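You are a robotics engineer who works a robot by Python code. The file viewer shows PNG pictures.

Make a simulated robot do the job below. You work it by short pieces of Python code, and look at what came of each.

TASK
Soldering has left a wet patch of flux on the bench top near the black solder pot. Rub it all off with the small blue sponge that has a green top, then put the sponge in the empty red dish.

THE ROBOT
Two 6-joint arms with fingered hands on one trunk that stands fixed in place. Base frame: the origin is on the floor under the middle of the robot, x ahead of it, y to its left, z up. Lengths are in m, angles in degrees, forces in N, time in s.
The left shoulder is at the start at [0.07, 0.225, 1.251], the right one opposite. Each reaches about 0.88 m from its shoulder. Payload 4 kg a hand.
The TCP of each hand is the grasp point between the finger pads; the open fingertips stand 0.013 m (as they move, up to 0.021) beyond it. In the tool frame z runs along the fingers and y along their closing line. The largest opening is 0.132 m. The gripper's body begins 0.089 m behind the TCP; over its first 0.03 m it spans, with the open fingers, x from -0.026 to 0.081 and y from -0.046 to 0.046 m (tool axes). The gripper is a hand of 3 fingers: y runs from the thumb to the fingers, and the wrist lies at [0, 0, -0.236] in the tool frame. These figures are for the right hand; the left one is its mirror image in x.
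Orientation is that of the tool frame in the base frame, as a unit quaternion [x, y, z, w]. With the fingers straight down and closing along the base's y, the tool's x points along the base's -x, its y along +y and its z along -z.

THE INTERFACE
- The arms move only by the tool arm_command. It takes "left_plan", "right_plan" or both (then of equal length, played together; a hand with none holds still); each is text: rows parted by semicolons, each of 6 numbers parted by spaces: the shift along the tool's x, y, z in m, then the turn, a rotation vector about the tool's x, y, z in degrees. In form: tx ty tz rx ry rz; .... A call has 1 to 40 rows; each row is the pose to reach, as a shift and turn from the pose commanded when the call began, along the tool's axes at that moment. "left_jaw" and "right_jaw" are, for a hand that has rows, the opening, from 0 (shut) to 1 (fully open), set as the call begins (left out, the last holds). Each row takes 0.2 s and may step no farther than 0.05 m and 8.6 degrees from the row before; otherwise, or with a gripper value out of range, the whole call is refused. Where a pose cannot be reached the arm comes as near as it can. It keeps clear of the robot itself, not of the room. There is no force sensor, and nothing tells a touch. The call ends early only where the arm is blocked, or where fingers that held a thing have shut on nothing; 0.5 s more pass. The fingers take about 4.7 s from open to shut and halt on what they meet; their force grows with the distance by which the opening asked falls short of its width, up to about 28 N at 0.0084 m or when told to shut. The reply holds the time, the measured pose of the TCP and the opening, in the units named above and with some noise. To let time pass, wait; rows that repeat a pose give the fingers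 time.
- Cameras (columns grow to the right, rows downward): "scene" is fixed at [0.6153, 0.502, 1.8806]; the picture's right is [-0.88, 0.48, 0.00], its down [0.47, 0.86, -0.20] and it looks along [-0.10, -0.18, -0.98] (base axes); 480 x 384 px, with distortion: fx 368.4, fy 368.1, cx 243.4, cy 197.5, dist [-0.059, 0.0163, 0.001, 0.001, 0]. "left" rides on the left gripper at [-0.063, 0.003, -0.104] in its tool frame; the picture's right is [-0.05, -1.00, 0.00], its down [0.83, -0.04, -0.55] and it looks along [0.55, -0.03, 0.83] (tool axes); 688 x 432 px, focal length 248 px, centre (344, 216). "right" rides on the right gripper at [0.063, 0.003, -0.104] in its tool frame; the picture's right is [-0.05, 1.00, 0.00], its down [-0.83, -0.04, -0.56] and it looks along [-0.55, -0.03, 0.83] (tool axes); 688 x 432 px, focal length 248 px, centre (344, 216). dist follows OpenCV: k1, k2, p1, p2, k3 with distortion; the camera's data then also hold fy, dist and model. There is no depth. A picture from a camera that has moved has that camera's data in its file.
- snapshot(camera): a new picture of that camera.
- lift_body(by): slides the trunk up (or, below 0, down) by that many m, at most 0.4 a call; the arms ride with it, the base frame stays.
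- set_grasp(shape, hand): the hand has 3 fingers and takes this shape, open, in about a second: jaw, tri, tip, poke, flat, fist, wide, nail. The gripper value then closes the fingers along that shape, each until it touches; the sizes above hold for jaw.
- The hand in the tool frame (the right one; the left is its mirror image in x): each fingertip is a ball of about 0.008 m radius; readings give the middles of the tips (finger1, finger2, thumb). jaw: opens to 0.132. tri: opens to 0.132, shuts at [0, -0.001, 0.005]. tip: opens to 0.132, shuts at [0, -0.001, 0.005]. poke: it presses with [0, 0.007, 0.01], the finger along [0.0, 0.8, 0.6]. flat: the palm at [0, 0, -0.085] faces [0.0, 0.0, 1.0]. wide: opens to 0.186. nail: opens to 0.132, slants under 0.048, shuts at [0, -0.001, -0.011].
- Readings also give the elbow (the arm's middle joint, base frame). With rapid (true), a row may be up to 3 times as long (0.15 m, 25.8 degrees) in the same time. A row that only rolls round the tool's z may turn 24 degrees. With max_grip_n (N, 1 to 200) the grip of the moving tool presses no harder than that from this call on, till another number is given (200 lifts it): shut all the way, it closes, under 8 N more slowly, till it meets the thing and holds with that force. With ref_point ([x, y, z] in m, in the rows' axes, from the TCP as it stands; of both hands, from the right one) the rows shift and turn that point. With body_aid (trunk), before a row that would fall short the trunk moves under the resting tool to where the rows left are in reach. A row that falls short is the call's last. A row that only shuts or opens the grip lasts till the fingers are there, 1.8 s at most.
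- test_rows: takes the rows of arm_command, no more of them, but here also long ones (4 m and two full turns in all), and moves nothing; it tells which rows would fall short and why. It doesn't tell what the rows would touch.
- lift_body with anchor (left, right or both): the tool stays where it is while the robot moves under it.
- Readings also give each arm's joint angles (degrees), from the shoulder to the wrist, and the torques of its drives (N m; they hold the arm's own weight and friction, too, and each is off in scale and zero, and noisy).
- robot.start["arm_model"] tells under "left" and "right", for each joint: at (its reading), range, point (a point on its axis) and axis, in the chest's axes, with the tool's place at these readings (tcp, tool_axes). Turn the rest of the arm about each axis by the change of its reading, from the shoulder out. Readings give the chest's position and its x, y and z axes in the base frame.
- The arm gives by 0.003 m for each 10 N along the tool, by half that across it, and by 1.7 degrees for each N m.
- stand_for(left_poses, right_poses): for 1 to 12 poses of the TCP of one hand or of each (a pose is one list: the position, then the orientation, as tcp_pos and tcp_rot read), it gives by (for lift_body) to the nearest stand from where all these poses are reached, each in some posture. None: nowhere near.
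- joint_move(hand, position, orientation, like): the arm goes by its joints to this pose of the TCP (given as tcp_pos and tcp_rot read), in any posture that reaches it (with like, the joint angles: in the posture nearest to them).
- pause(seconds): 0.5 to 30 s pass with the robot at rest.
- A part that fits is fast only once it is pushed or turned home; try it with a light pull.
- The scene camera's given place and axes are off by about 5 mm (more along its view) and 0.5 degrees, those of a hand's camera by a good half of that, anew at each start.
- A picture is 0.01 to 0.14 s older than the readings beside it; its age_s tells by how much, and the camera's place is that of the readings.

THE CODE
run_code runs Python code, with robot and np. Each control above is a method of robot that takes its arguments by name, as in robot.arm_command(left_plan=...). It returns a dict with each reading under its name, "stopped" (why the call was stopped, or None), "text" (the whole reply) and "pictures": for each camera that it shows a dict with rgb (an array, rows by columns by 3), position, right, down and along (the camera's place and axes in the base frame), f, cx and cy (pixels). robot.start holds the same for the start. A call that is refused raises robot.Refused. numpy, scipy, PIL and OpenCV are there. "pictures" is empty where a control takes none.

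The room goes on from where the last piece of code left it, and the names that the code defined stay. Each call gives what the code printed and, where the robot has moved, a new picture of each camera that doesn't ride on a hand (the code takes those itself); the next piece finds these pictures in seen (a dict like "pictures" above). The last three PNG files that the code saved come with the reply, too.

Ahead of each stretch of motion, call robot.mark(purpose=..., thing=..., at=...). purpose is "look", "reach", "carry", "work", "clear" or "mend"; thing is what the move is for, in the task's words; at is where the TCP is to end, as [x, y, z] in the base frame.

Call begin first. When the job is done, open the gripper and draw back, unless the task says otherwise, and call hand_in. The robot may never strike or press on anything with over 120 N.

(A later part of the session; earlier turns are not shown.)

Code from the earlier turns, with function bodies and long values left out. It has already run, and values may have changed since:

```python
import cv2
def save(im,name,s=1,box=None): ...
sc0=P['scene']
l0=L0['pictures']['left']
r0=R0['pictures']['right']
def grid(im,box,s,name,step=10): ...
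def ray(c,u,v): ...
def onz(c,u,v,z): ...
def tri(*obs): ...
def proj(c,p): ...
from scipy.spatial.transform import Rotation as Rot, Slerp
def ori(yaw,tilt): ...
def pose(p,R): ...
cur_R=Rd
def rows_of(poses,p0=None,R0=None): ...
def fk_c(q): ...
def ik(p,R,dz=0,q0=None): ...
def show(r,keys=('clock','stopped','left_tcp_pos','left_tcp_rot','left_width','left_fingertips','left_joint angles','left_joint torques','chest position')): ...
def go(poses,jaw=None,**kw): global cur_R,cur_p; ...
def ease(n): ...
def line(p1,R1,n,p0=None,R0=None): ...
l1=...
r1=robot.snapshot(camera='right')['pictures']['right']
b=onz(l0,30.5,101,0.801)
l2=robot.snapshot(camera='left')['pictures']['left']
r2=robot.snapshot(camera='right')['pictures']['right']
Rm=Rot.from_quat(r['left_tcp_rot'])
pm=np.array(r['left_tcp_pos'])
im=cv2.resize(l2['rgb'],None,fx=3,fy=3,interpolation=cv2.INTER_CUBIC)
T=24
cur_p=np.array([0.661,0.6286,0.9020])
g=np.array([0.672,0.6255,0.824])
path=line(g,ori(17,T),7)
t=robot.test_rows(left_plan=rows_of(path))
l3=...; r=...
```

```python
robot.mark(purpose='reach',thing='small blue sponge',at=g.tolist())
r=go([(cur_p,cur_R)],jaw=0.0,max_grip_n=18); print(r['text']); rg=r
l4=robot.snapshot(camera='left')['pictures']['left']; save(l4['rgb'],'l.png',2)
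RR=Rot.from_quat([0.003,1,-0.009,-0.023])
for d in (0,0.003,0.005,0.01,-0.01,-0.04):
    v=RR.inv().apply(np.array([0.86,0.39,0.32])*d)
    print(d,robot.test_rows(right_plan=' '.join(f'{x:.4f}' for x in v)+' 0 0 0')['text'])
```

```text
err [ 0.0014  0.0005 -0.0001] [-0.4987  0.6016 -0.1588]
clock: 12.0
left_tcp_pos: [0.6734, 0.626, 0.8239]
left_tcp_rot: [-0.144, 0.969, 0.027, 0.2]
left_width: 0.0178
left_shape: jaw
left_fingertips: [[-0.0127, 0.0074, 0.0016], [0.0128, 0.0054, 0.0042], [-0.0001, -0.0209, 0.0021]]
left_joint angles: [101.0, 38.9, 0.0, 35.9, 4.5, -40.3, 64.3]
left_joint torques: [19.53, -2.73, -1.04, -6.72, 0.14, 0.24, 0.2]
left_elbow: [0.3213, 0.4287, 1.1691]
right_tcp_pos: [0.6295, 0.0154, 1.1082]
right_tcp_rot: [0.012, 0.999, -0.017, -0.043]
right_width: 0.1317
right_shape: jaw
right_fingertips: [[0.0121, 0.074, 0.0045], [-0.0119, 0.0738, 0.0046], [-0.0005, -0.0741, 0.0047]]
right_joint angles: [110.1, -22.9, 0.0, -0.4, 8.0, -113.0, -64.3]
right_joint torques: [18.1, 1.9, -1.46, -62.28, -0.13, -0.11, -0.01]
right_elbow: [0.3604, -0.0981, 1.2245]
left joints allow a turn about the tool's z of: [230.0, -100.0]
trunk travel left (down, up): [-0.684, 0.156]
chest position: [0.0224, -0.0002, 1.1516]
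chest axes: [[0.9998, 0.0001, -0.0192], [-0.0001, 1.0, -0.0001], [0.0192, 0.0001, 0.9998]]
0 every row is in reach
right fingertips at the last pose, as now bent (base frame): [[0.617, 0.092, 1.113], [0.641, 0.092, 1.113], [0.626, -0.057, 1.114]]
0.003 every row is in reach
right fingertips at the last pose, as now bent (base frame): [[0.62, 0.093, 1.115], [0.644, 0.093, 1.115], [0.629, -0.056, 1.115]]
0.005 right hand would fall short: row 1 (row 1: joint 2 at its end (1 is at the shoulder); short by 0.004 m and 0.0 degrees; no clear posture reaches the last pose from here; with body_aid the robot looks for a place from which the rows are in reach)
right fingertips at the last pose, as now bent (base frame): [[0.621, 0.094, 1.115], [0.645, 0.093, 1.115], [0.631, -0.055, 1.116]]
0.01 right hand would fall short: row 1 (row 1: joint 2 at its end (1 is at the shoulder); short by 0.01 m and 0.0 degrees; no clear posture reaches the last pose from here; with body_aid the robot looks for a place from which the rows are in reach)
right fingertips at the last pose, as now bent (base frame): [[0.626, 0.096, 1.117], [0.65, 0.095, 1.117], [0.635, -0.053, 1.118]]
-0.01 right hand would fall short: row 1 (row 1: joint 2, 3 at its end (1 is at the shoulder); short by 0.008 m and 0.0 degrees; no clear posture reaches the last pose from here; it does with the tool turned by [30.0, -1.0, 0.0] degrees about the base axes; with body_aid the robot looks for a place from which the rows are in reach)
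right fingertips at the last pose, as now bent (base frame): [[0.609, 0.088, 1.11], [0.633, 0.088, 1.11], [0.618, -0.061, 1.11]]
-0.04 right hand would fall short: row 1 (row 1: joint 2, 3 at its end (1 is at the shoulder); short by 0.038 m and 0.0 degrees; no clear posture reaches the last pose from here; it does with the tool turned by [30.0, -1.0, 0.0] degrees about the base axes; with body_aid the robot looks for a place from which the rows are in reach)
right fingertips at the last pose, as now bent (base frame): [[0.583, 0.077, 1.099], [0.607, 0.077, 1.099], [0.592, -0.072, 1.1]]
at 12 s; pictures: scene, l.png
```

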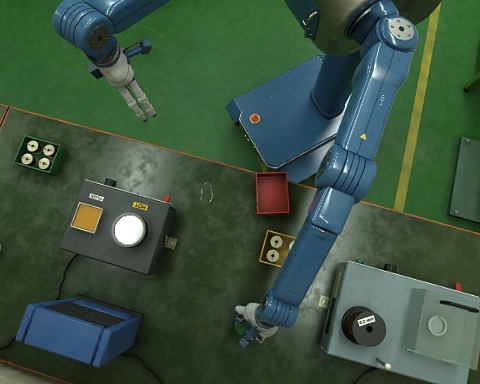

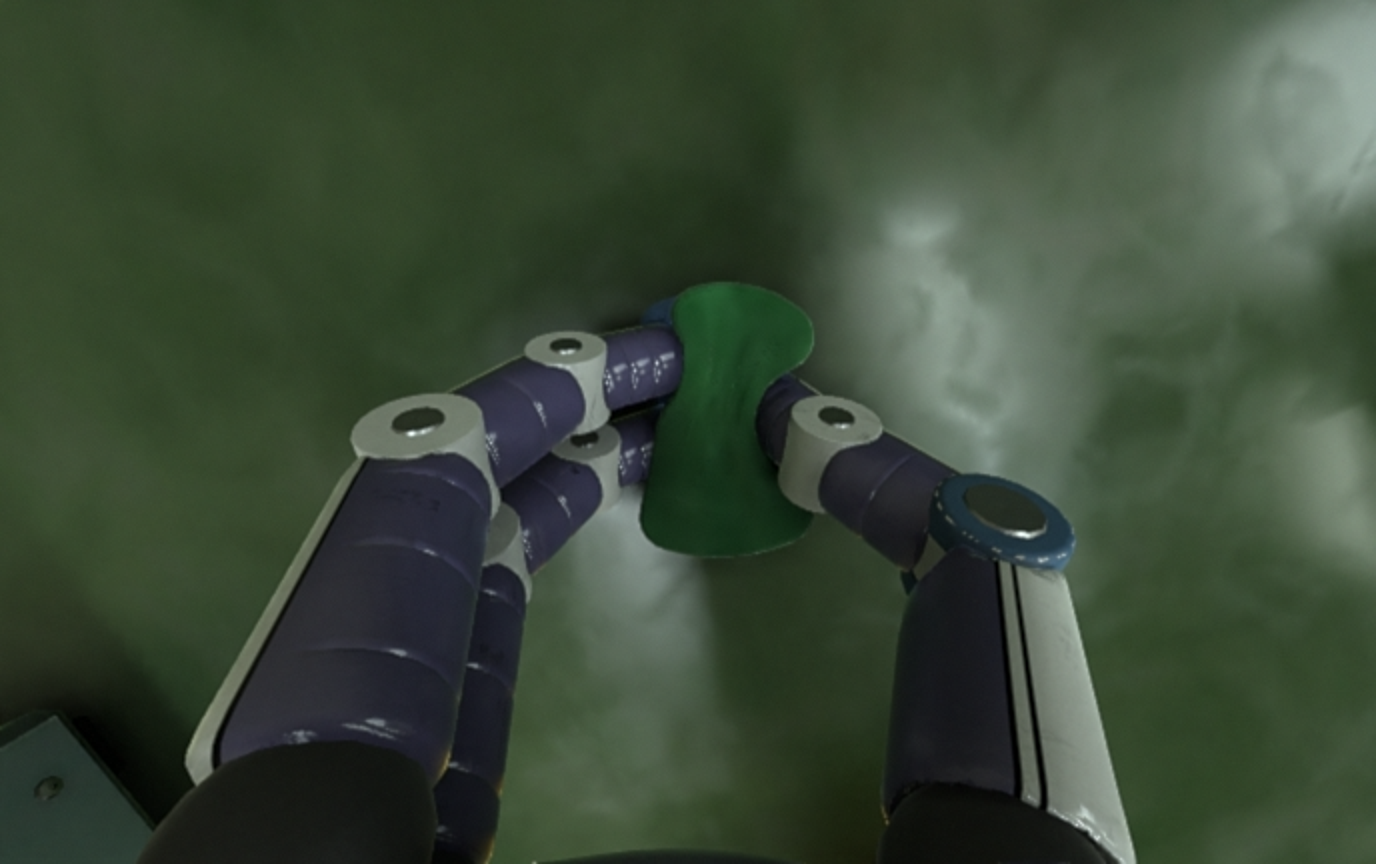

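```python
def tool_pt(c,rd,u,v,xt):
    Rm=Rot.from_quat(rd['left_tcp_rot']); pm=np.array(rd['left_tcp_pos']); o,d=ray(c,u,v)
    o=Rm.inv().apply(o-pm); d=Rm.inv().apply(d); return o+d*(xt-o[0])/d[0]
print('shut pins',[tool_pt(l4,rg,*a) for a in [(209,210,-0.023),(283,173,-0.022),(418,207.5,-0.011),(502,256,-0.014),(176,220,-0.023)]])
print('0.0625 pins',[tool_pt(l3,rg,*a) for a in [(140,220,-0.023),(211.5,172.5,-0.022),(453,210,-0.011),(533,265,-0.014),(100,232,-0.023),(188,176,-0.022),(477,217,-0.011)]])
sw=tri((l0,365,83),(r2,467.5,148.5),(r1,449,138)); print('switch',sw)
u=np.array([np.cos(np.radians(63)),np.sin(np.radians(63)),0]); w=np.array([u[1],-u[0],0]); pc0=np.array([0.599,0.239,0.80])
for nm,c,pts in (('l0',l0,[(308,152),(313,143),(323,140),(335,144),(347,153),(353,164),(351,173),(343,175),(329,173),(317,168),(310,160)]),('r2',r2,[(477,62),(485,59),(497,61),(509,65),(514.5,75),(510,88),(496,95.5),(485,90),(474,78),(474,68)])):
    q=np.array([onz(c,a,b,0.80)-pc0 for a,b in pts]); print(nm,(q@u).min(),(q@u).max(),(q@w).min(),(q@w).max())
for p in ([0.7033,0.2427,0.9],sw[0]): print((np.array(p)-pc0)@u,(np.array(p)-pc0)@w)
YW=-117; Rw=ori(YW,T)
def wp(a,b,z): 
    p=pc0+u*(a+0.001)+w*(b+0.006); p[2]=z; return p
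def bez(P,s):
    P=[np.array(p,float) for p in P]
    while len(P)>1: P=[a+(b-a)*s for a,b in zip(P[:-1],P[1:])]
    return P[0]
def ramp(t,a,b,k=0.2):
    x=np.clip((t-a)/(b-a),0,1); v=1/(1-k)
    return v*x*x/(2*k) if x<k else (1-v*(1-x)**2/(2*k) if x>1-k else v*(x-k/2))
end=wp(0.04,0,0.836)
n=22
path=[(bez([cur_p,cur_p+[-0.003,-0.005,0.10],end+[0,0.03,0.09],end],ramp(i/n,0,1)),ori(17+(YW-17)*ramp(i/n,0.06,0.97,0.15),T)) for i in range(1,n+1)]
q=r['left_joint angles']
for p,R in path[::2]:
    q,e,el=ik(p,R,-0.1,q); print(p,q,e)
print(robot.test_rows(left_plan=rows_of(path))['text'])
```

```text
shut pins [array([-0.023 ,  0.0388, -0.0469]), array([-0.022 ,  0.0243, -0.018 ]), array([-0.011 , -0.029 , -0.0206]), array([-0.014 , -0.0454, -0.0512]), array([-0.023 ,  0.0448, -0.0522])]
0.0625 pins [array([-0.023 ,  0.0538, -0.0528]), array([-0.022 ,  0.0502, -0.0201]), array([-0.011 , -0.0432, -0.0212]), array([-0.014 , -0.0529, -0.0545]), array([-0.023 ,  0.0595, -0.0582]), array([-0.022 ,  0.0568, -0.0239]), array([-0.011 , -0.051 , -0.0257])]
switch (array([0.6949, 0.2043, 0.8282]), [0.0005, 0.0009, 0.0011])
l0 -0.03449950349711022 0.03116574634711295 -0.022661312594952 0.019497949510869854
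r2 -0.03806705453890046 0.028566070273550598 -0.019992495165088216 0.019575463478788746
0.05064793326233173 0.09125221562381049
0.01260726097771523 0.10122981791814677
[0.6719 0.6254 0.8259] [104.5  39.7   0.   41.1   1.3 -37.2  65.5] 0.0
[0.6711 0.6216 0.8404] [107.5  40.5   0.   43.    0.6 -38.2  61.6] 0.0
[0.6677 0.6018 0.8643] [113.   42.1   0.   46.8   2.1 -41.7  46.3] 0.0
[0.6617 0.5638 0.8841] [118.9  42.5   0.   52.6   2.1 -45.1  31.5] 0.0
[0.6544 0.5143 0.8964] [123.4  41.4   0.   58.8   2.2 -48.   18.7] 0.0
[0.6464 0.4585 0.9012] [125.8  38.4   0.   64.1   3.8 -50.6   6.5] 0.0
[0.6384 0.4018 0.8988] [125.7  33.7   0.   67.4   7.  -53.4  -5.9] 0.0
[0.6314 0.3494 0.889 ] [123.3  27.7   0.   68.1  10.8 -56.9 -18.5] 0.0
[0.6261 0.3066 0.8719] [119.1  21.5   0.   65.5  13.7 -61.2 -30.7] 0.0
[0.6234 0.2808 0.8508] [113.3  16.6   0.   59.4  14.6 -66.7 -42. ] 0.0
[0.623  0.2734 0.8377] [109.9  14.7   0.   55.3  14.3 -69.4 -47.1] 0.0
every row is in reach
left fingertips at the last pose, as now bent (base frame): [[0.625, 0.26, 0.838], [0.633, 0.279, 0.826], [0.605, 0.282, 0.833]]
at 12 s; pictures: scene
```

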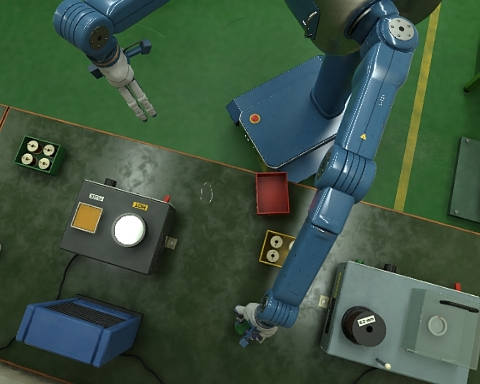

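```python
robot.mark(purpose='carry',thing='small blue sponge',at=end.tolist())
r=go(path); print(r['text']); rh=r
l5=robot.snapshot(camera='left')['pictures']['left']; save(l5['rgb'],'l.png',2)
r5=robot.snapshot(camera='right')['pictures']['right']; grid(r5['rgb'],(420,20,688,220),5,'r.png',20)
```

```text
err [ 0.0009  0.0007 -0.0003] [-0.2323 -0.1781 -0.0514]
clock: 17.0
left_tcp_pos: [0.6239, 0.2735, 0.8357]
left_tcp_rot: [0.834, 0.51, -0.177, 0.111]
left_width: 0.0141
left_shape: jaw
left_fingertips: [[-0.0127, 0.0058, 0.0024], [0.0117, 0.0033, 0.0051], [-0.0005, -0.0197, 0.0031]]
left_joint angles: [108.9, 14.6, 0.0, 53.8, 14.9, -69.8, -47.5]
left_joint torques: [23.03, -1.91, -1.03, -5.65, 0.31, -0.41, 0.23]
left_elbow: [0.3743, 0.3041, 1.2258]
right_tcp_pos: [0.6297, 0.0156, 1.1087]
right_tcp_rot: [0.013, 0.999, -0.016, -0.042]
right_width: 0.1317
right_shape: jaw
right_fingertips: [[0.0121, 0.074, 0.0045], [-0.0119, 0.0738, 0.0046], [-0.0005, -0.0741, 0.0047]]
right_joint angles: [110.1, -22.9, 0.0, -0.4, 8.0, -113.0, -64.3]
right_joint torques: [17.86, 1.98, -1.25, -62.43, -0.12, -0.09, -0.03]
right_elbow: [0.3604, -0.0981, 1.2245]
left joints allow a turn about the tool's z of: [120.0, -210.0]
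trunk travel left (down, up): [-0.684, 0.156]
chest position: [0.0225, -0.0003, 1.1516]
chest axes: [[0.9998, 0.0, -0.0193], [0.0, 1.0, 0.0], [0.0193, 0.0, 0.9998]]
at 17 s; pictures: scene, l.png, r.png
```

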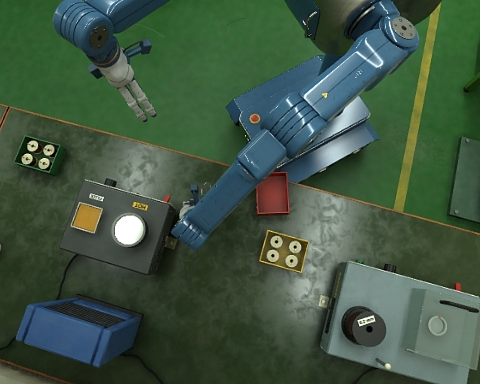

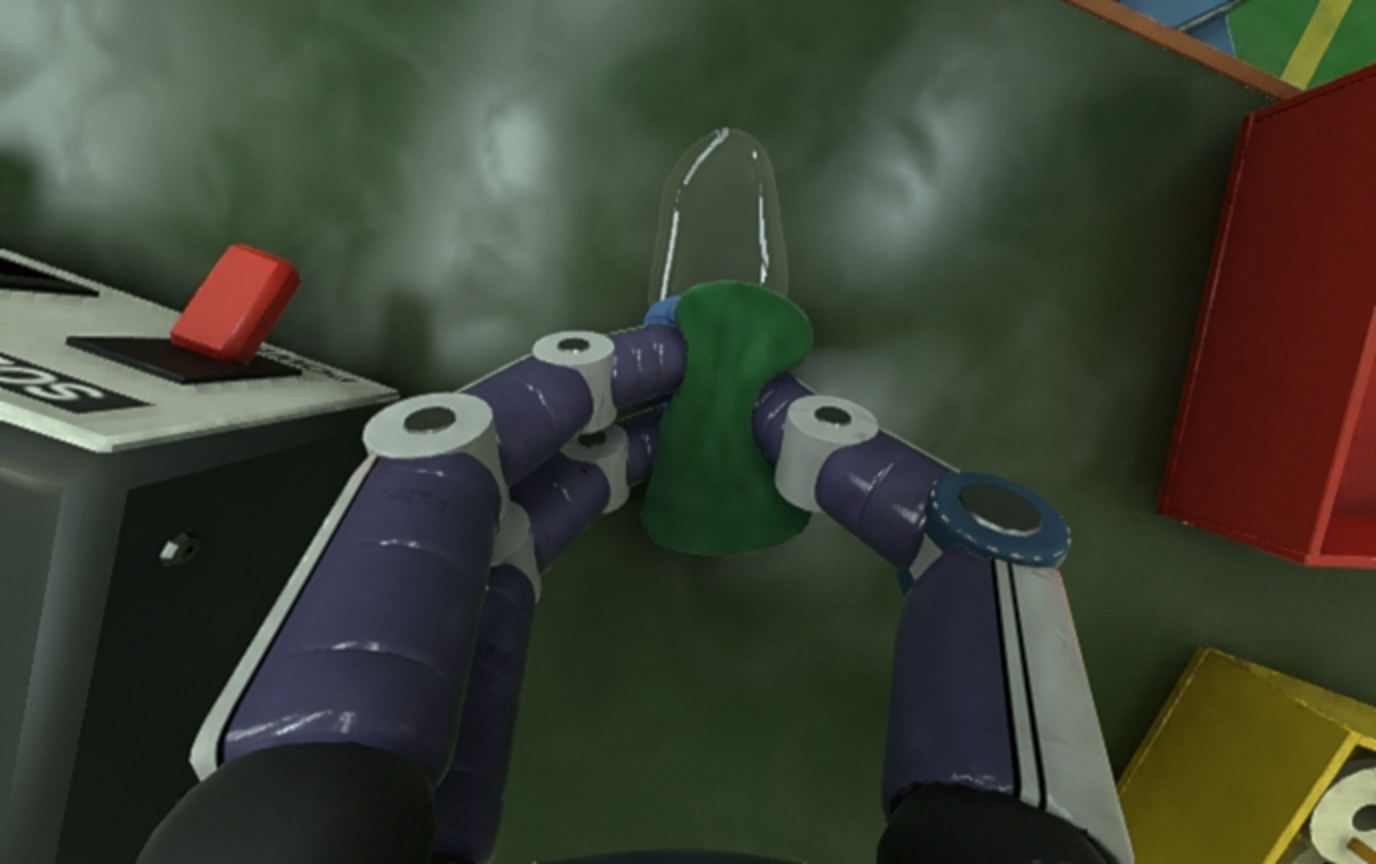

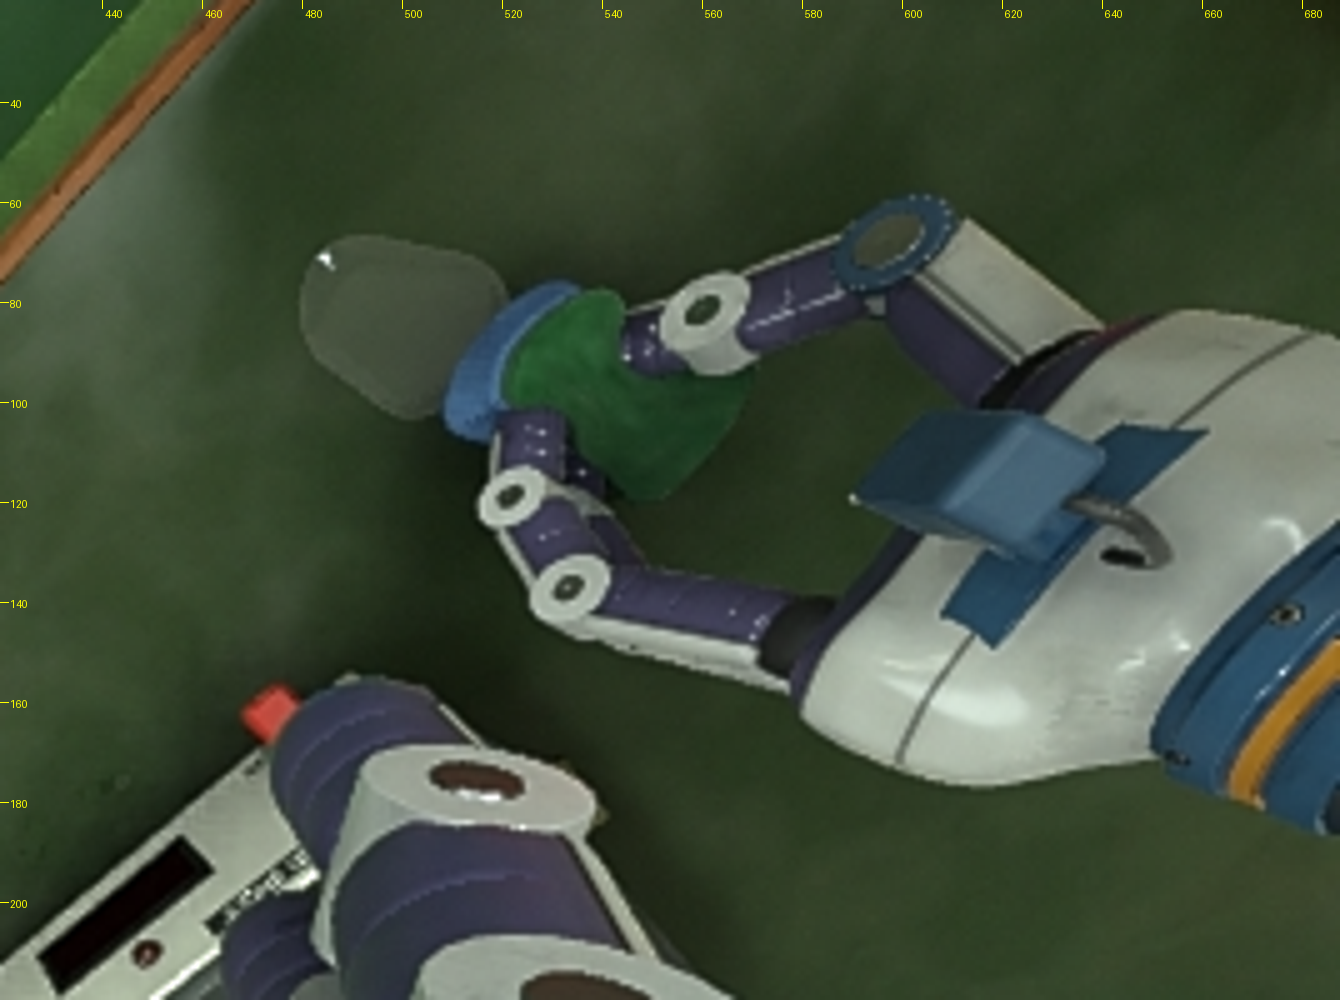

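```python
print('dish bottom corner',tri((l5,579,256.5),(l0,244,215)))
q=np.array([onz(l5,a,b,0.80)-pc0 for a,b in [(364,63.5),(324,148),(394,140),(330,100),(386,85)]]); print(q@u,q@w)
zc=0.821
def stroke(a0,a1,b0,b1,n,z):
    return [(wp(a0+(a1-a0)*s,b0+(b1-b0)*min(1,(i+1)/2),z),Rw) for i,s in enumerate(ease(n))]
path=[(wp(0.04,0,0.829),Rw),(wp(0.04,0,0.824),Rw),(wp(0.039,0,zc),Rw)]
path+=stroke(0.039,-0.04,0,0,6,zc)+stroke(-0.04,0.036,0,0.009,6,zc)+stroke(0.036,-0.04,0.009,-0.009,6,zc)+stroke(-0.04,0.05,-0.009,0,7,zc)
t=robot.test_rows(left_plan=rows_of(path)); print(t['text'])
if t['text'].startswith('every row'):
    robot.mark(purpose='work',thing='wet patch of flux',at=path[-1][0].tolist())
    r=go(path); show(r)
    l6=robot.snapshot(camera='left')['pictures']['left']; save(l6['rgb'],'l.png',2)
    r6=robot.snapshot(camera='right')['pictures']['right']; grid(r6['rgb'],(420,20,688,220),5,'r.png',20)
```

```text
dish bottom corner (array([0.4917, 0.3766, 0.7936]), [0.0018, 0.0018])
[-0.0392  0.0093  0.0025 -0.0183 -0.0283] [-0.0028  0.0187 -0.0237  0.0161 -0.0164]
every row is in reach
left fingertips at the last pose, as now bent (base frame): [[0.628, 0.269, 0.822], [0.636, 0.288, 0.81], [0.61, 0.29, 0.817]]
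err [-0.0008 -0.0007  0.0007] [-0.1212  0.2844 -0.1496]
clock 23.1
stopped None
left_tcp_pos [0.6267, 0.281, 0.8217]
left_tcp_rot [0.834, 0.51, -0.18, 0.108]
left_width 0.014
left_fingertips [[-0.0118, 0.0054, 0.0026], [0.0117, 0.0033, 0.0051], [-0.0005, -0.0197, 0.0031]]
left_joint angles [105.0, 14.9, 0.0, 48.7, 15.0, -71.9, -47.9]
left_joint torques [22.0, -1.32, -1.13, -5.57, 0.1, -0.16, 0.15]
chest position [0.0222, -0.0005, 1.1516]
at 23 s; pictures: scene, l.png, r.png
```

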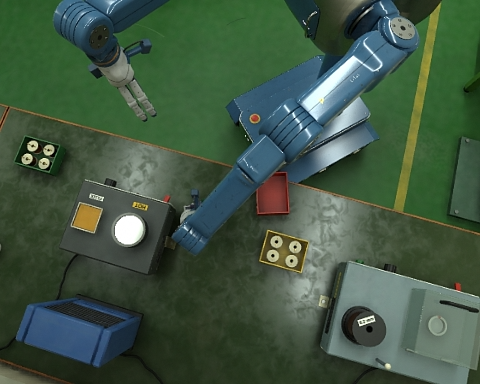

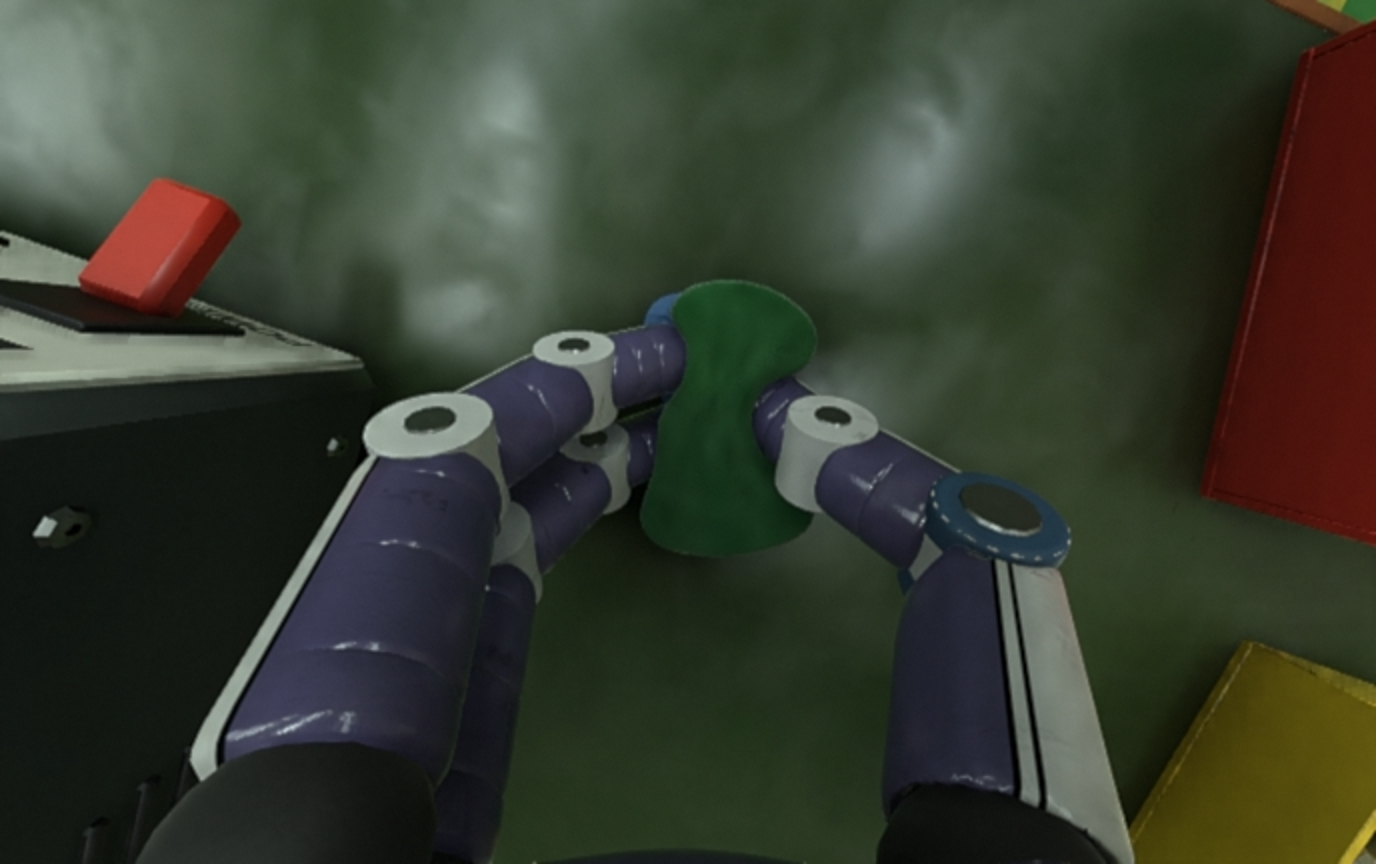

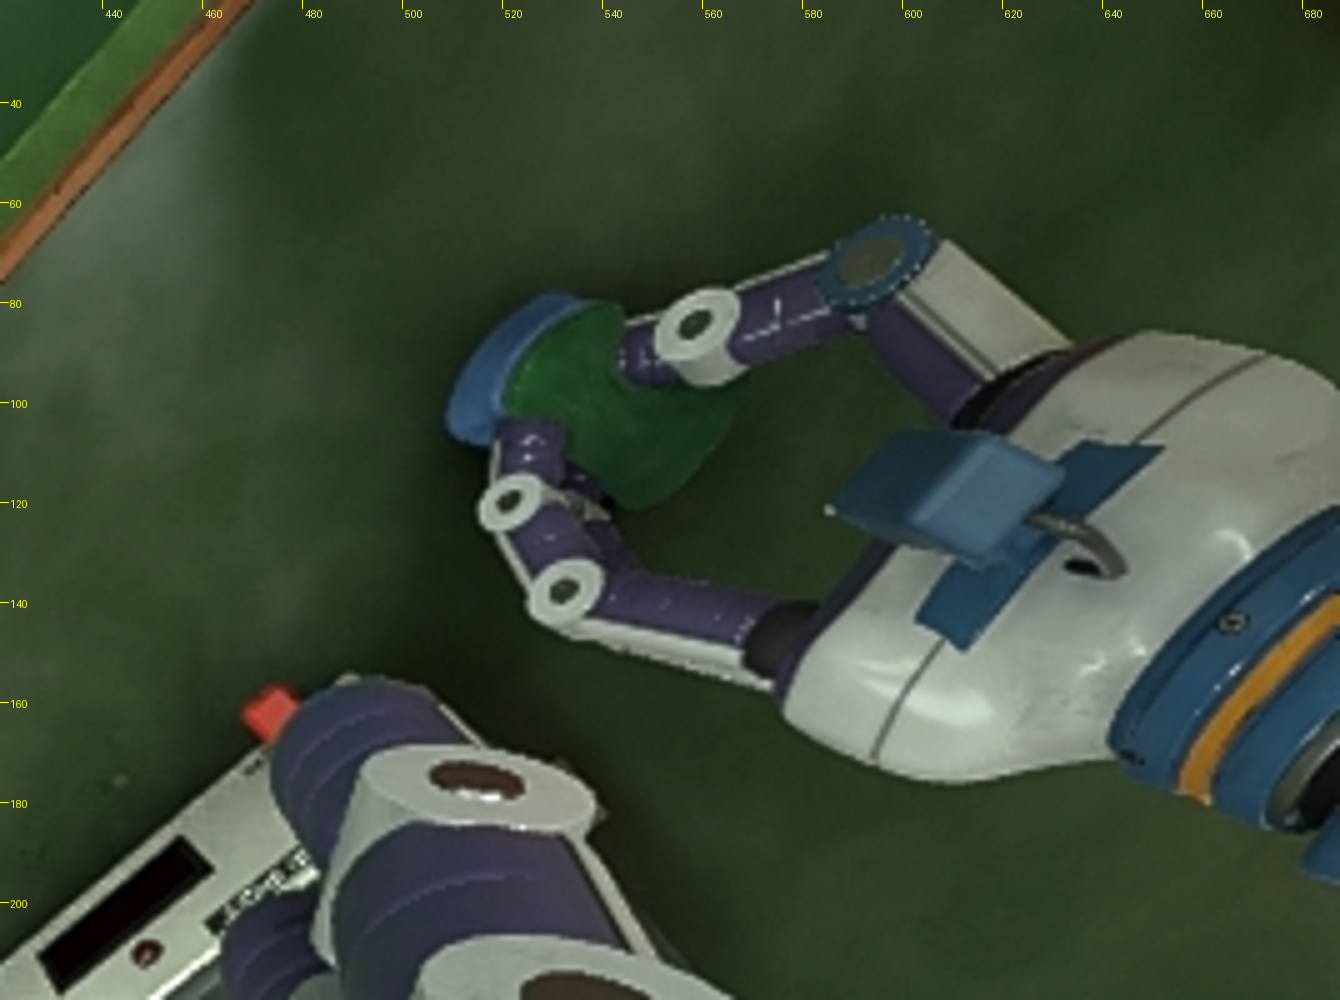

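```python
def avg(cam,n=6):
    ps=[robot.snapshot(camera=cam)['pictures'][cam] for i in range(n)]
    c=dict(sc0) if cam=='scene' else {}
    c.update(ps[-1]); c['rgb']=np.mean([p['rgb'].astype(float) for p in ps],0); return c
def rect(c,half=0.1,N=440,z=0.80,cen=None):
    cen=pc0 if cen is None else cen
    a,b=np.meshgrid(np.linspace(-half,half,N),np.linspace(half,-half,N),indexing='ij')
    P=cen+a[...,None]*u+b[...,None]*w; P[...,2]=z
    uv=proj(c,P.reshape(-1,3)).reshape(2,N,N).astype(np.float32)
    return cv2.remap(c['rgb'].astype(np.float32),uv[0],uv[1],cv2.INTER_CUBIC)
def st(x,lo=20,hi=120): return np.clip((x-lo)/(hi-lo)*255,0,255).astype(np.uint8)
l6a=avg('left'); r6a=avg('right')
save(np.vstack([np.hstack([st(rect(l5)),st(rect(l6a))]),np.hstack([st(rect(r5)),st(rect(r6a))])]),'a.png',1.3)
D=np.array([[0.4992,0.3735],[0.4467,0.2673],[0.3642,0.3073],[0.4187,0.4154]]); dc=np.r_[D.mean(0),0.8]; print(dc,[np.linalg.norm(D[i]-D[i-1]) for i in range(4)])
print(onz(l6,602,248,0.80),onz(l6,651,25,0.80),onz(l5,579,256.5,0.8),onz(l5,622,58,0.8), onz(l5,654,282,0.84))
Rdish=ori(-206.5,T)
over=np.array([0.431,0.341,0.885])+Rdish.apply([0,0.007,0])
n=14
path=[(bez([cur_p,cur_p+[0,0,0.075],over+[0.07,-0.02,0.01],over],ramp(i/n,0,1,0.25)),ori(YW+(-206.5-YW)*ramp(i/n,0.12,1,0.12),T)) for i in range(1,n+1)]
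q=r['left_joint angles']
for p,R in path:
    q,e,el=ik(p,R,-0.1,q); print(p,q,e,p+R.apply([0,0,-0.236]))
print(robot.test_rows(left_plan=rows_of(path))['text'])
```

```text
[0.4322 0.3409 0.8   ] [np.float64(0.09075163910365472), np.float64(0.11846809697129436), np.float64(0.09168560410446122), np.float64(0.12106138938571619)]
[0.4947 0.3749 0.8   ] [0.4394 0.265  0.8   ] [0.4946 0.372  0.8   ] [0.4389 0.2639 0.8   ] [0.4946 0.3718 0.84  ]
[0.6274 0.2817 0.824 ] [106.5  15.1   0.   51.   14.7 -70.7 -47.9] 0.0 [0.671  0.3673 1.0396]
[0.6264 0.282  0.8326] [107.9  15.2   0.   52.1  14.2 -70.9 -47.9] 0.0 [0.6704 0.3673 1.0482]
[0.622  0.2831 0.8453] [109.2  14.9   0.   52.3  12.5 -73.1 -50.9] 0.0 [0.6727 0.3646 1.0609]
[0.6115 0.2858 0.8594] [111.2  14.5   0.   53.5   9.6 -75.6 -56.8] 0.0 [0.6733 0.3593 1.075 ]
[0.5959 0.2898 0.8708] [114.1  14.3   0.   57.3   6.2 -76.3 -63. ] 0.0 [0.6675 0.3537 1.0864]
[0.5763 0.2949 0.8792] [117.6  14.3   0.   62.8   2.4 -75.5 -69.2] 0.0 [0.6564 0.3478 1.0948]
[0.5539 0.3007 0.8849] [121.3  14.5   0.   69.3  -1.7 -73.6 -75.1] 0.0 [0.6408 0.3416 1.1005]
[0.5296 0.3071 0.8883] [125.1  14.9   0.   76.4  -6.1 -70.9 -80.5] 0.0 [0.6215 0.3351 1.1039]
[0.5044 0.3138 0.8897] [128.7  15.4   0.   83.6 -10.8 -67.8 -85.3] 0.0 [0.5993 0.3283 1.1053]
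[0.4792 0.3205 0.8895] [132.1  16.    0.   90.8 -15.9 -64.3 -89.4] 0.0 [0.5752 0.3212 1.1051]
[0.4559 0.3269 0.8881] [135.   16.5   0.   97.5 -21.2 -60.8 -92.9] 0.0 [0.551  0.3138 1.1037]
[0.4398 0.3314 0.8865] [137.   16.3   0.  102.6 -25.8 -57.9 -96.4] 0.0 [0.532  0.3048 1.1021]
[0.4308 0.3339 0.8854] [ 138.3   15.4    0.   106.1  -29.3  -55.4 -100. ] 0.0 [0.5187 0.2953 1.101 ]
[0.4279 0.3347 0.885 ] [ 138.7   15.     0.   107.4  -30.6  -54.5 -101.2] 0.0 [0.5138 0.2919 1.1006]
every row is in reach
left fingertips at the last pose, as now bent (base frame): [[0.416, 0.336, 0.885], [0.435, 0.328, 0.874], [0.437, 0.354, 0.88]]
at 23 s; pictures: scene, a.png
```

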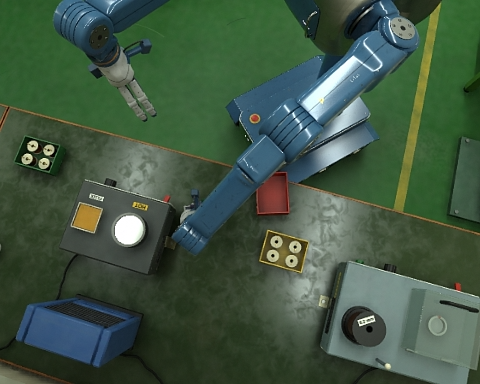

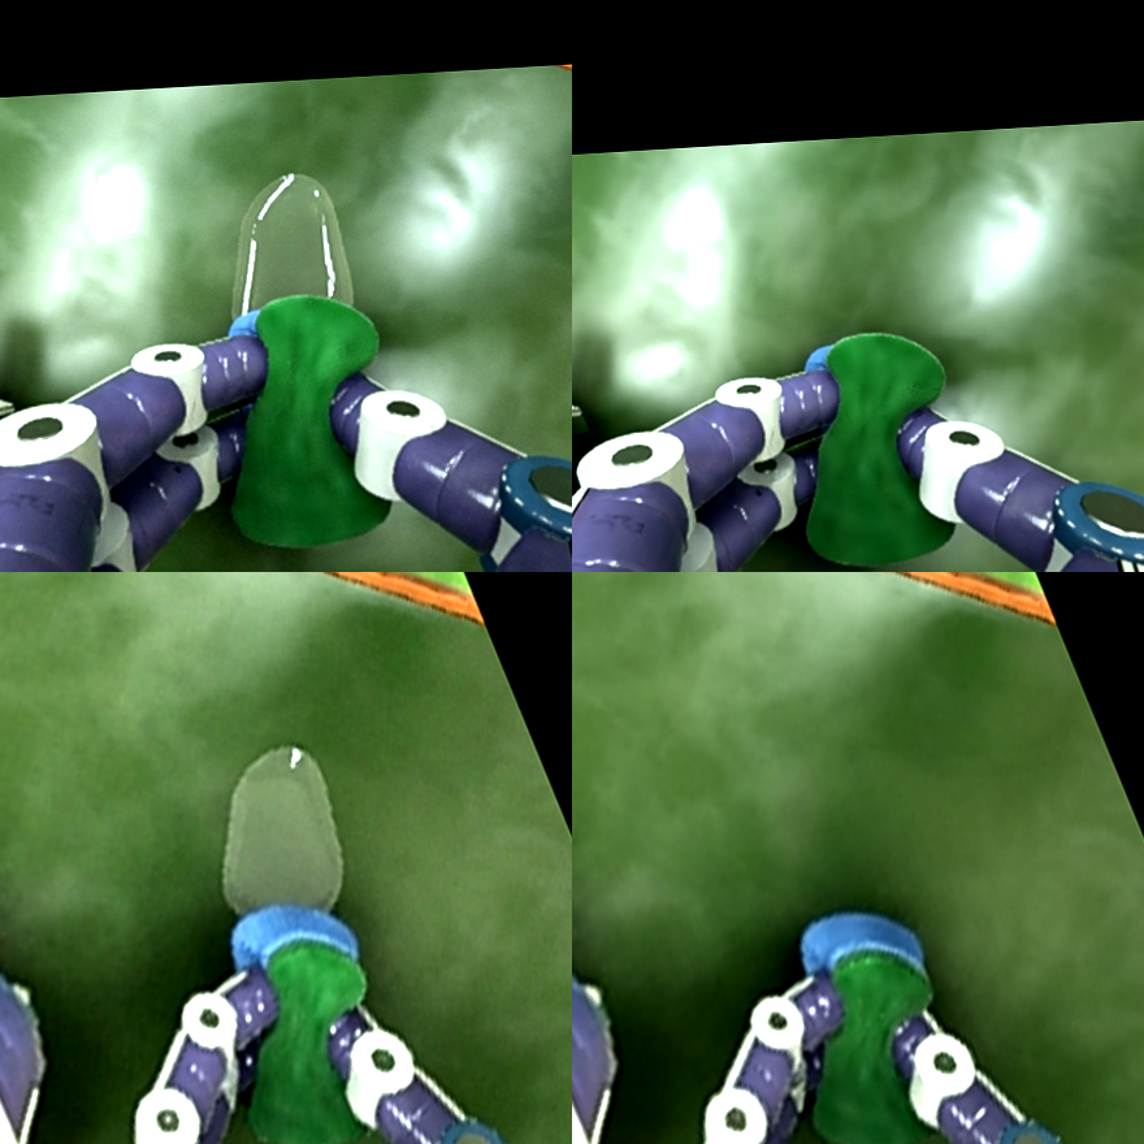

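```python
robot.mark(purpose='carry',thing='small blue sponge',at=[float(over[0]),float(over[1]),0.83])
r=go(path); show(r); ro=r
l7=robot.snapshot(camera='left')['pictures']['left']; grid(l7['rgb'],(160,60,540,340),3,'l.png',20)
r7a=avg('right')
save(np.hstack([st(rect(r2,0.12)),st(rect(r7a,0.12))]),'a.png',1.5)
save(r7a['rgb'].astype(np.uint8),'r.png',2)
```

```text
err [ 0.0001 -0.0011 -0.0011] [-0.2829 -0.2045 -0.1747]
clock 26.4
stopped None
left_tcp_pos [0.428, 0.3336, 0.8839]
left_tcp_rot [0.952, -0.226, -0.2, -0.046]
left_width 0.0141
left_fingertips [[-0.0118, 0.0054, 0.0026], [0.0117, 0.0033, 0.0051], [-0.0005, -0.0197, 0.0031]]
left_joint angles [138.3, 14.8, 0.0, 107.0, -30.3, -53.9, -101.7]
left_joint torques [16.28, -3.27, -0.97, -3.79, 0.03, -0.67, 0.22]
chest position [0.0226, -0.0001, 1.1516]
at 26 s; pictures: scene, l.png, a.png, r.png
```

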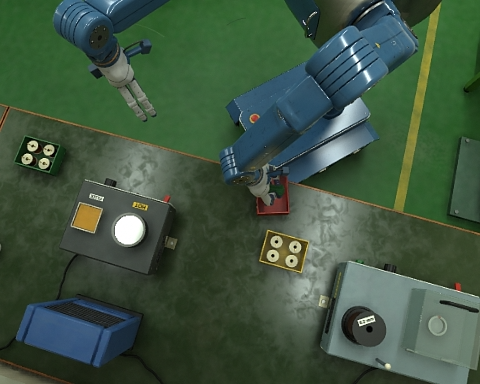

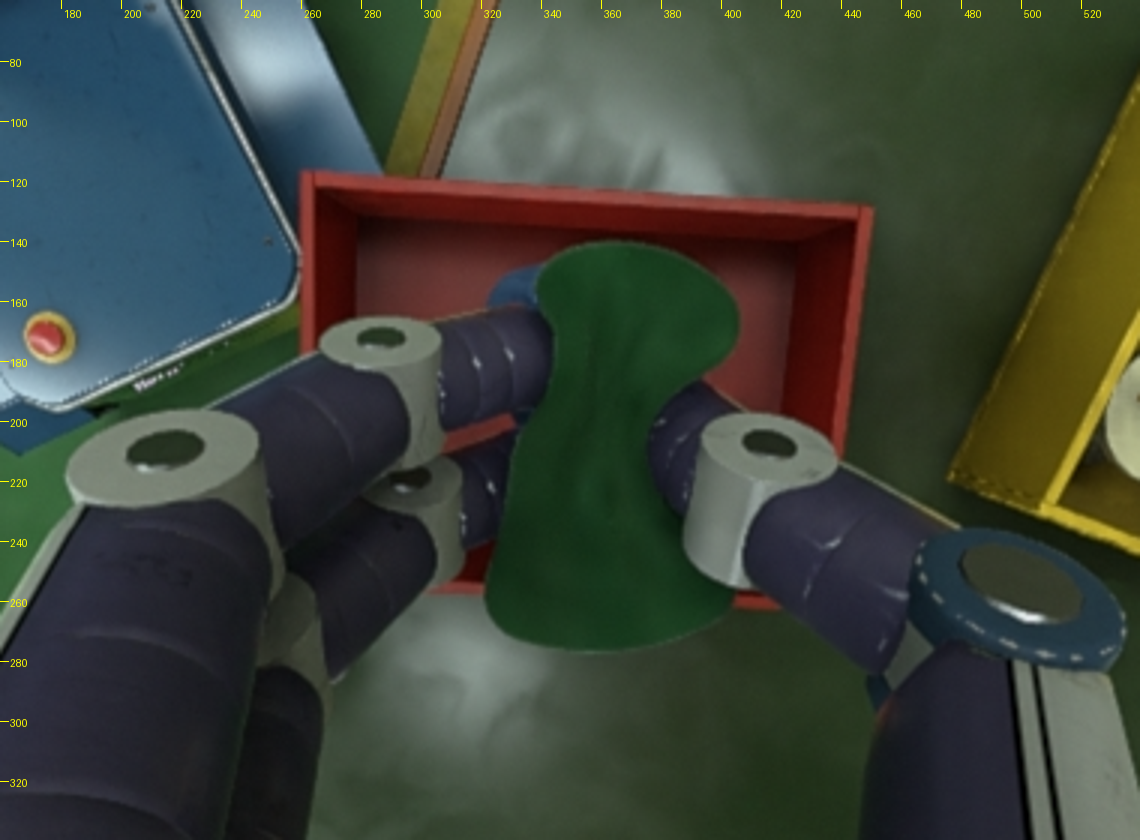

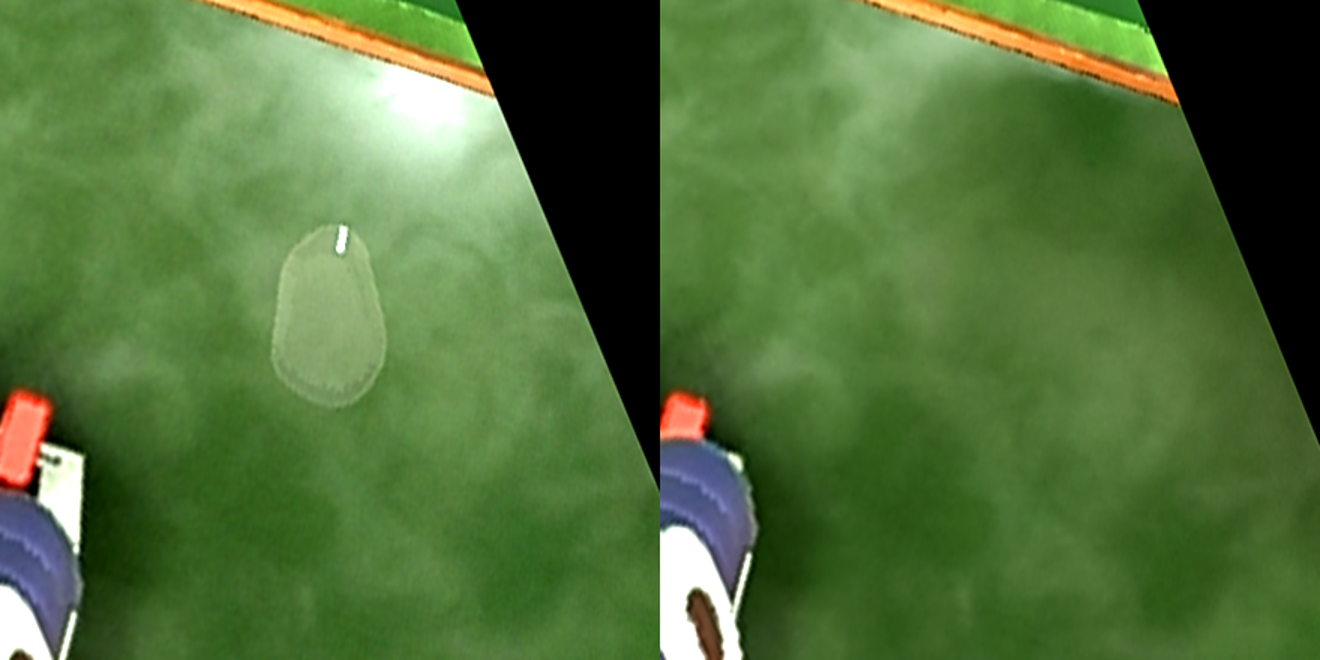

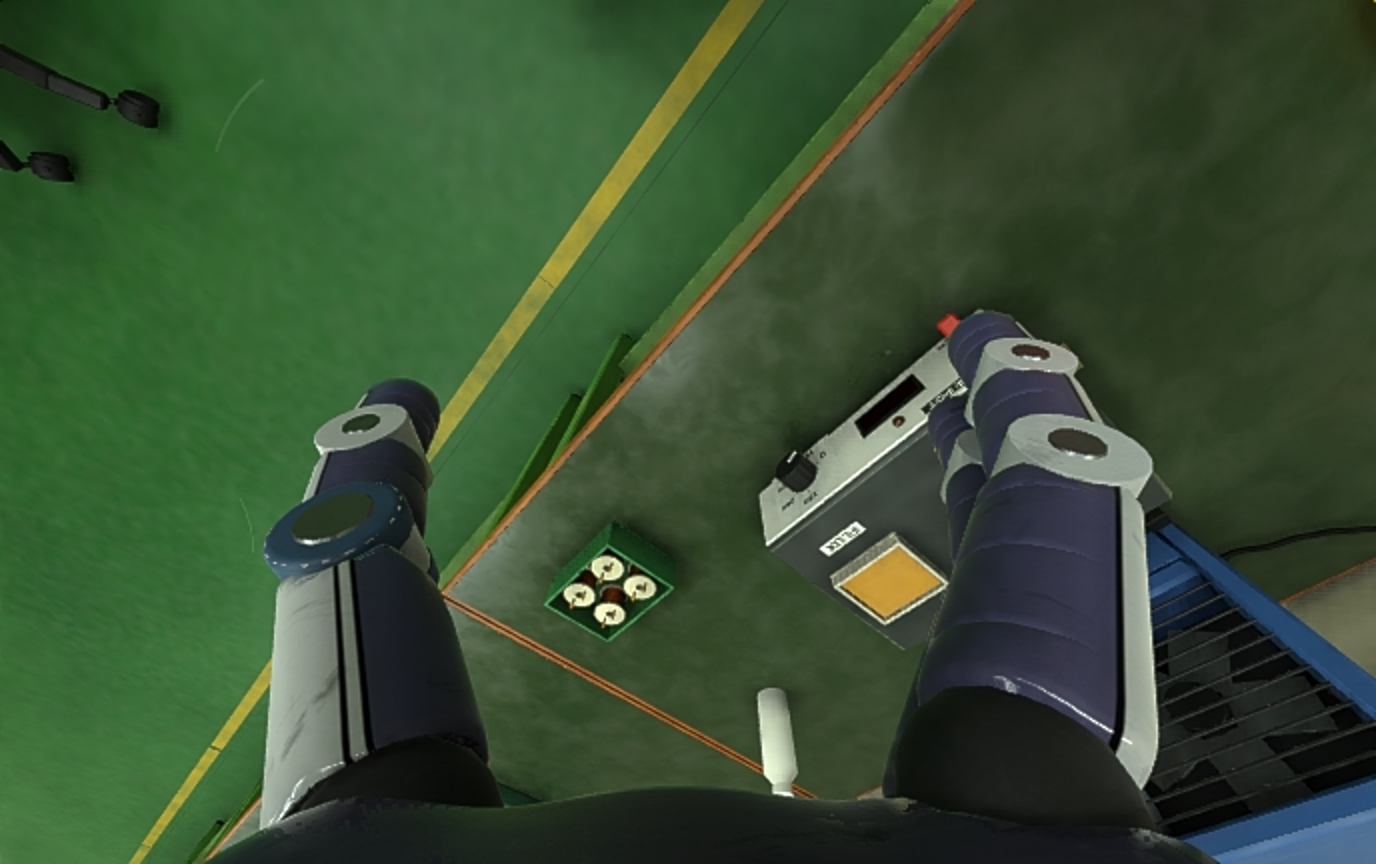

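```python
print(tri((l7,259.5,116),(l0,288,292.5)),tri((l7,451,128.5),(l0,218.5,268.5)))
A,B,C1,C2=[onz(l7,a,b,0.84) for a,b in [(259.5,116),(451,128.5),(310,257.5),(415,262.5)]]
e1=(B-A)/np.linalg.norm(B-A); e2=np.array([e1[1],-e1[0],0]); W=((C1+C2)/2-A)@e2
cen=(A+B)/2+e2*W/2; print(cen,np.linalg.norm(B-A),W,np.degrees(np.arctan2(e1[1],e1[0])))
for z in (0.80,0.803,0.806): print(z,np.linalg.norm(onz(l7,278.5,131.5,z)-onz(l7,425,140,z)))
print('inner rim',np.linalg.norm(onz(l7,264.5,121,.84)-onz(l7,445.5,132.5,.84)))
yd=np.degrees(np.arctan2(e1[1],e1[0]))-270
place=cen+e1*0.004+e2*0.001; place[2]=0.828; print(place,yd)
if np.linalg.norm(place[:2]-[0.433,0.344])<0.008 and abs(yd+206.5)<3:
    path=[(bez([cur_p,place+[0,0,0.045],place],s),ori(-206.5+(yd+206.5)*s,T)) for s in ease(7)]
    t=robot.test_rows(left_plan=rows_of(path)); print(t['text'])
    if t['text'].startswith('every row'):
        robot.mark(purpose='carry',thing='small blue sponge',at=place.tolist())
        r=go(path); show(r)
        l8=robot.snapshot(camera='left')['pictures']['left']; save(l8['rgb'],'l.png',2)
```

```text
(array([0.3603, 0.3067, 0.8364]), [0.0015, 0.0015]) (array([0.4168, 0.4156, 0.838 ]), [0.0003, 0.0003])
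[0.4291 0.3392 0.84  ] 0.12196120925304225 0.09121121804225597 62.62951054490779
0.8 0.11684848083254669
0.803 0.11513850306426553
0.806 0.11342852529598428
inner rim 0.11560569431597834
[0.4319 0.3423 0.828 ] -207.3704894550922
every row is in reach
left fingertips at the last pose, as now bent (base frame): [[0.42, 0.344, 0.828], [0.439, 0.335, 0.817], [0.441, 0.361, 0.823]]
err [ 0.001   0.0001 -0.0024] [-0.0181 -0.1273  0.1696]
clock 28.9
stopped None
left_tcp_pos [0.4329, 0.3424, 0.8256]
left_tcp_rot [0.951, -0.23, -0.201, -0.049]
left_width 0.0141
left_fingertips [[-0.0118, 0.0054, 0.0026], [0.0117, 0.0033, 0.0051], [-0.0005, -0.0197, 0.0031]]
left_joint angles [129.0, 15.3, 0.0, 103.0, -32.3, -48.6, -101.0]
left_joint torques [17.57, -3.04, -1.11, -3.25, -0.07, -0.4, 0.17]
chest position [0.0222, -0.0003, 1.1516]
at 29 s; pictures: scene, l.png
```

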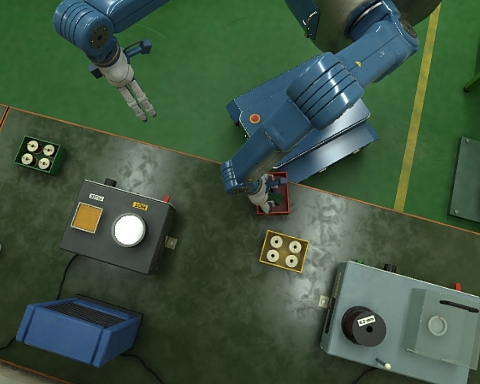

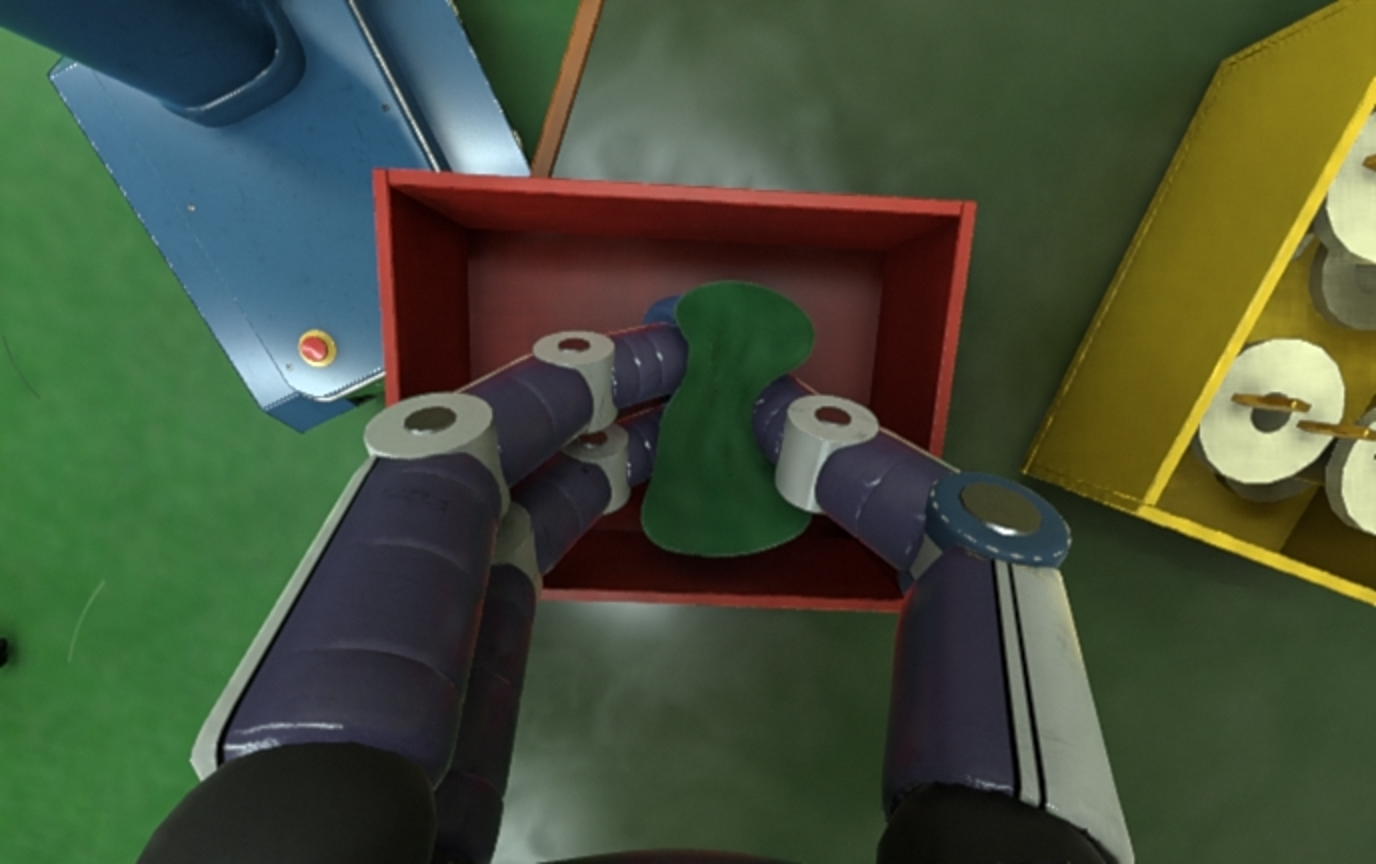

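```python
robot.mark(purpose='clear',thing='small blue sponge',at=place.tolist())
r=go([(cur_p,cur_R)],jaw=0.415); show(r)
l9=robot.snapshot(camera='left')['pictures']['left']; save(l9['rgb'],'l.png',2)
```

```text
err [ 0.0005  0.0004 -0.0023] [-0.0677 -0.2305  0.0551]
clock 30.2
stopped None
left_tcp_pos [0.4324, 0.3427, 0.8257]
left_tcp_rot [0.951, -0.231, -0.2, -0.049]
left_width 0.0514
left_fingertips [[-0.0129, 0.0337, 0.006], [0.0119, 0.0335, 0.0047], [0.0, -0.0345, 0.003]]
left_joint angles [129.1, 15.4, 0.0, 103.2, -32.5, -48.5, -100.9]
left_joint torques [17.49, -2.43, -1.04, -3.11, -0.04, -0.57, 0.19]
chest position [0.0225, -0.0002, 1.1516]
at 30 s; pictures: scene, l.png
```

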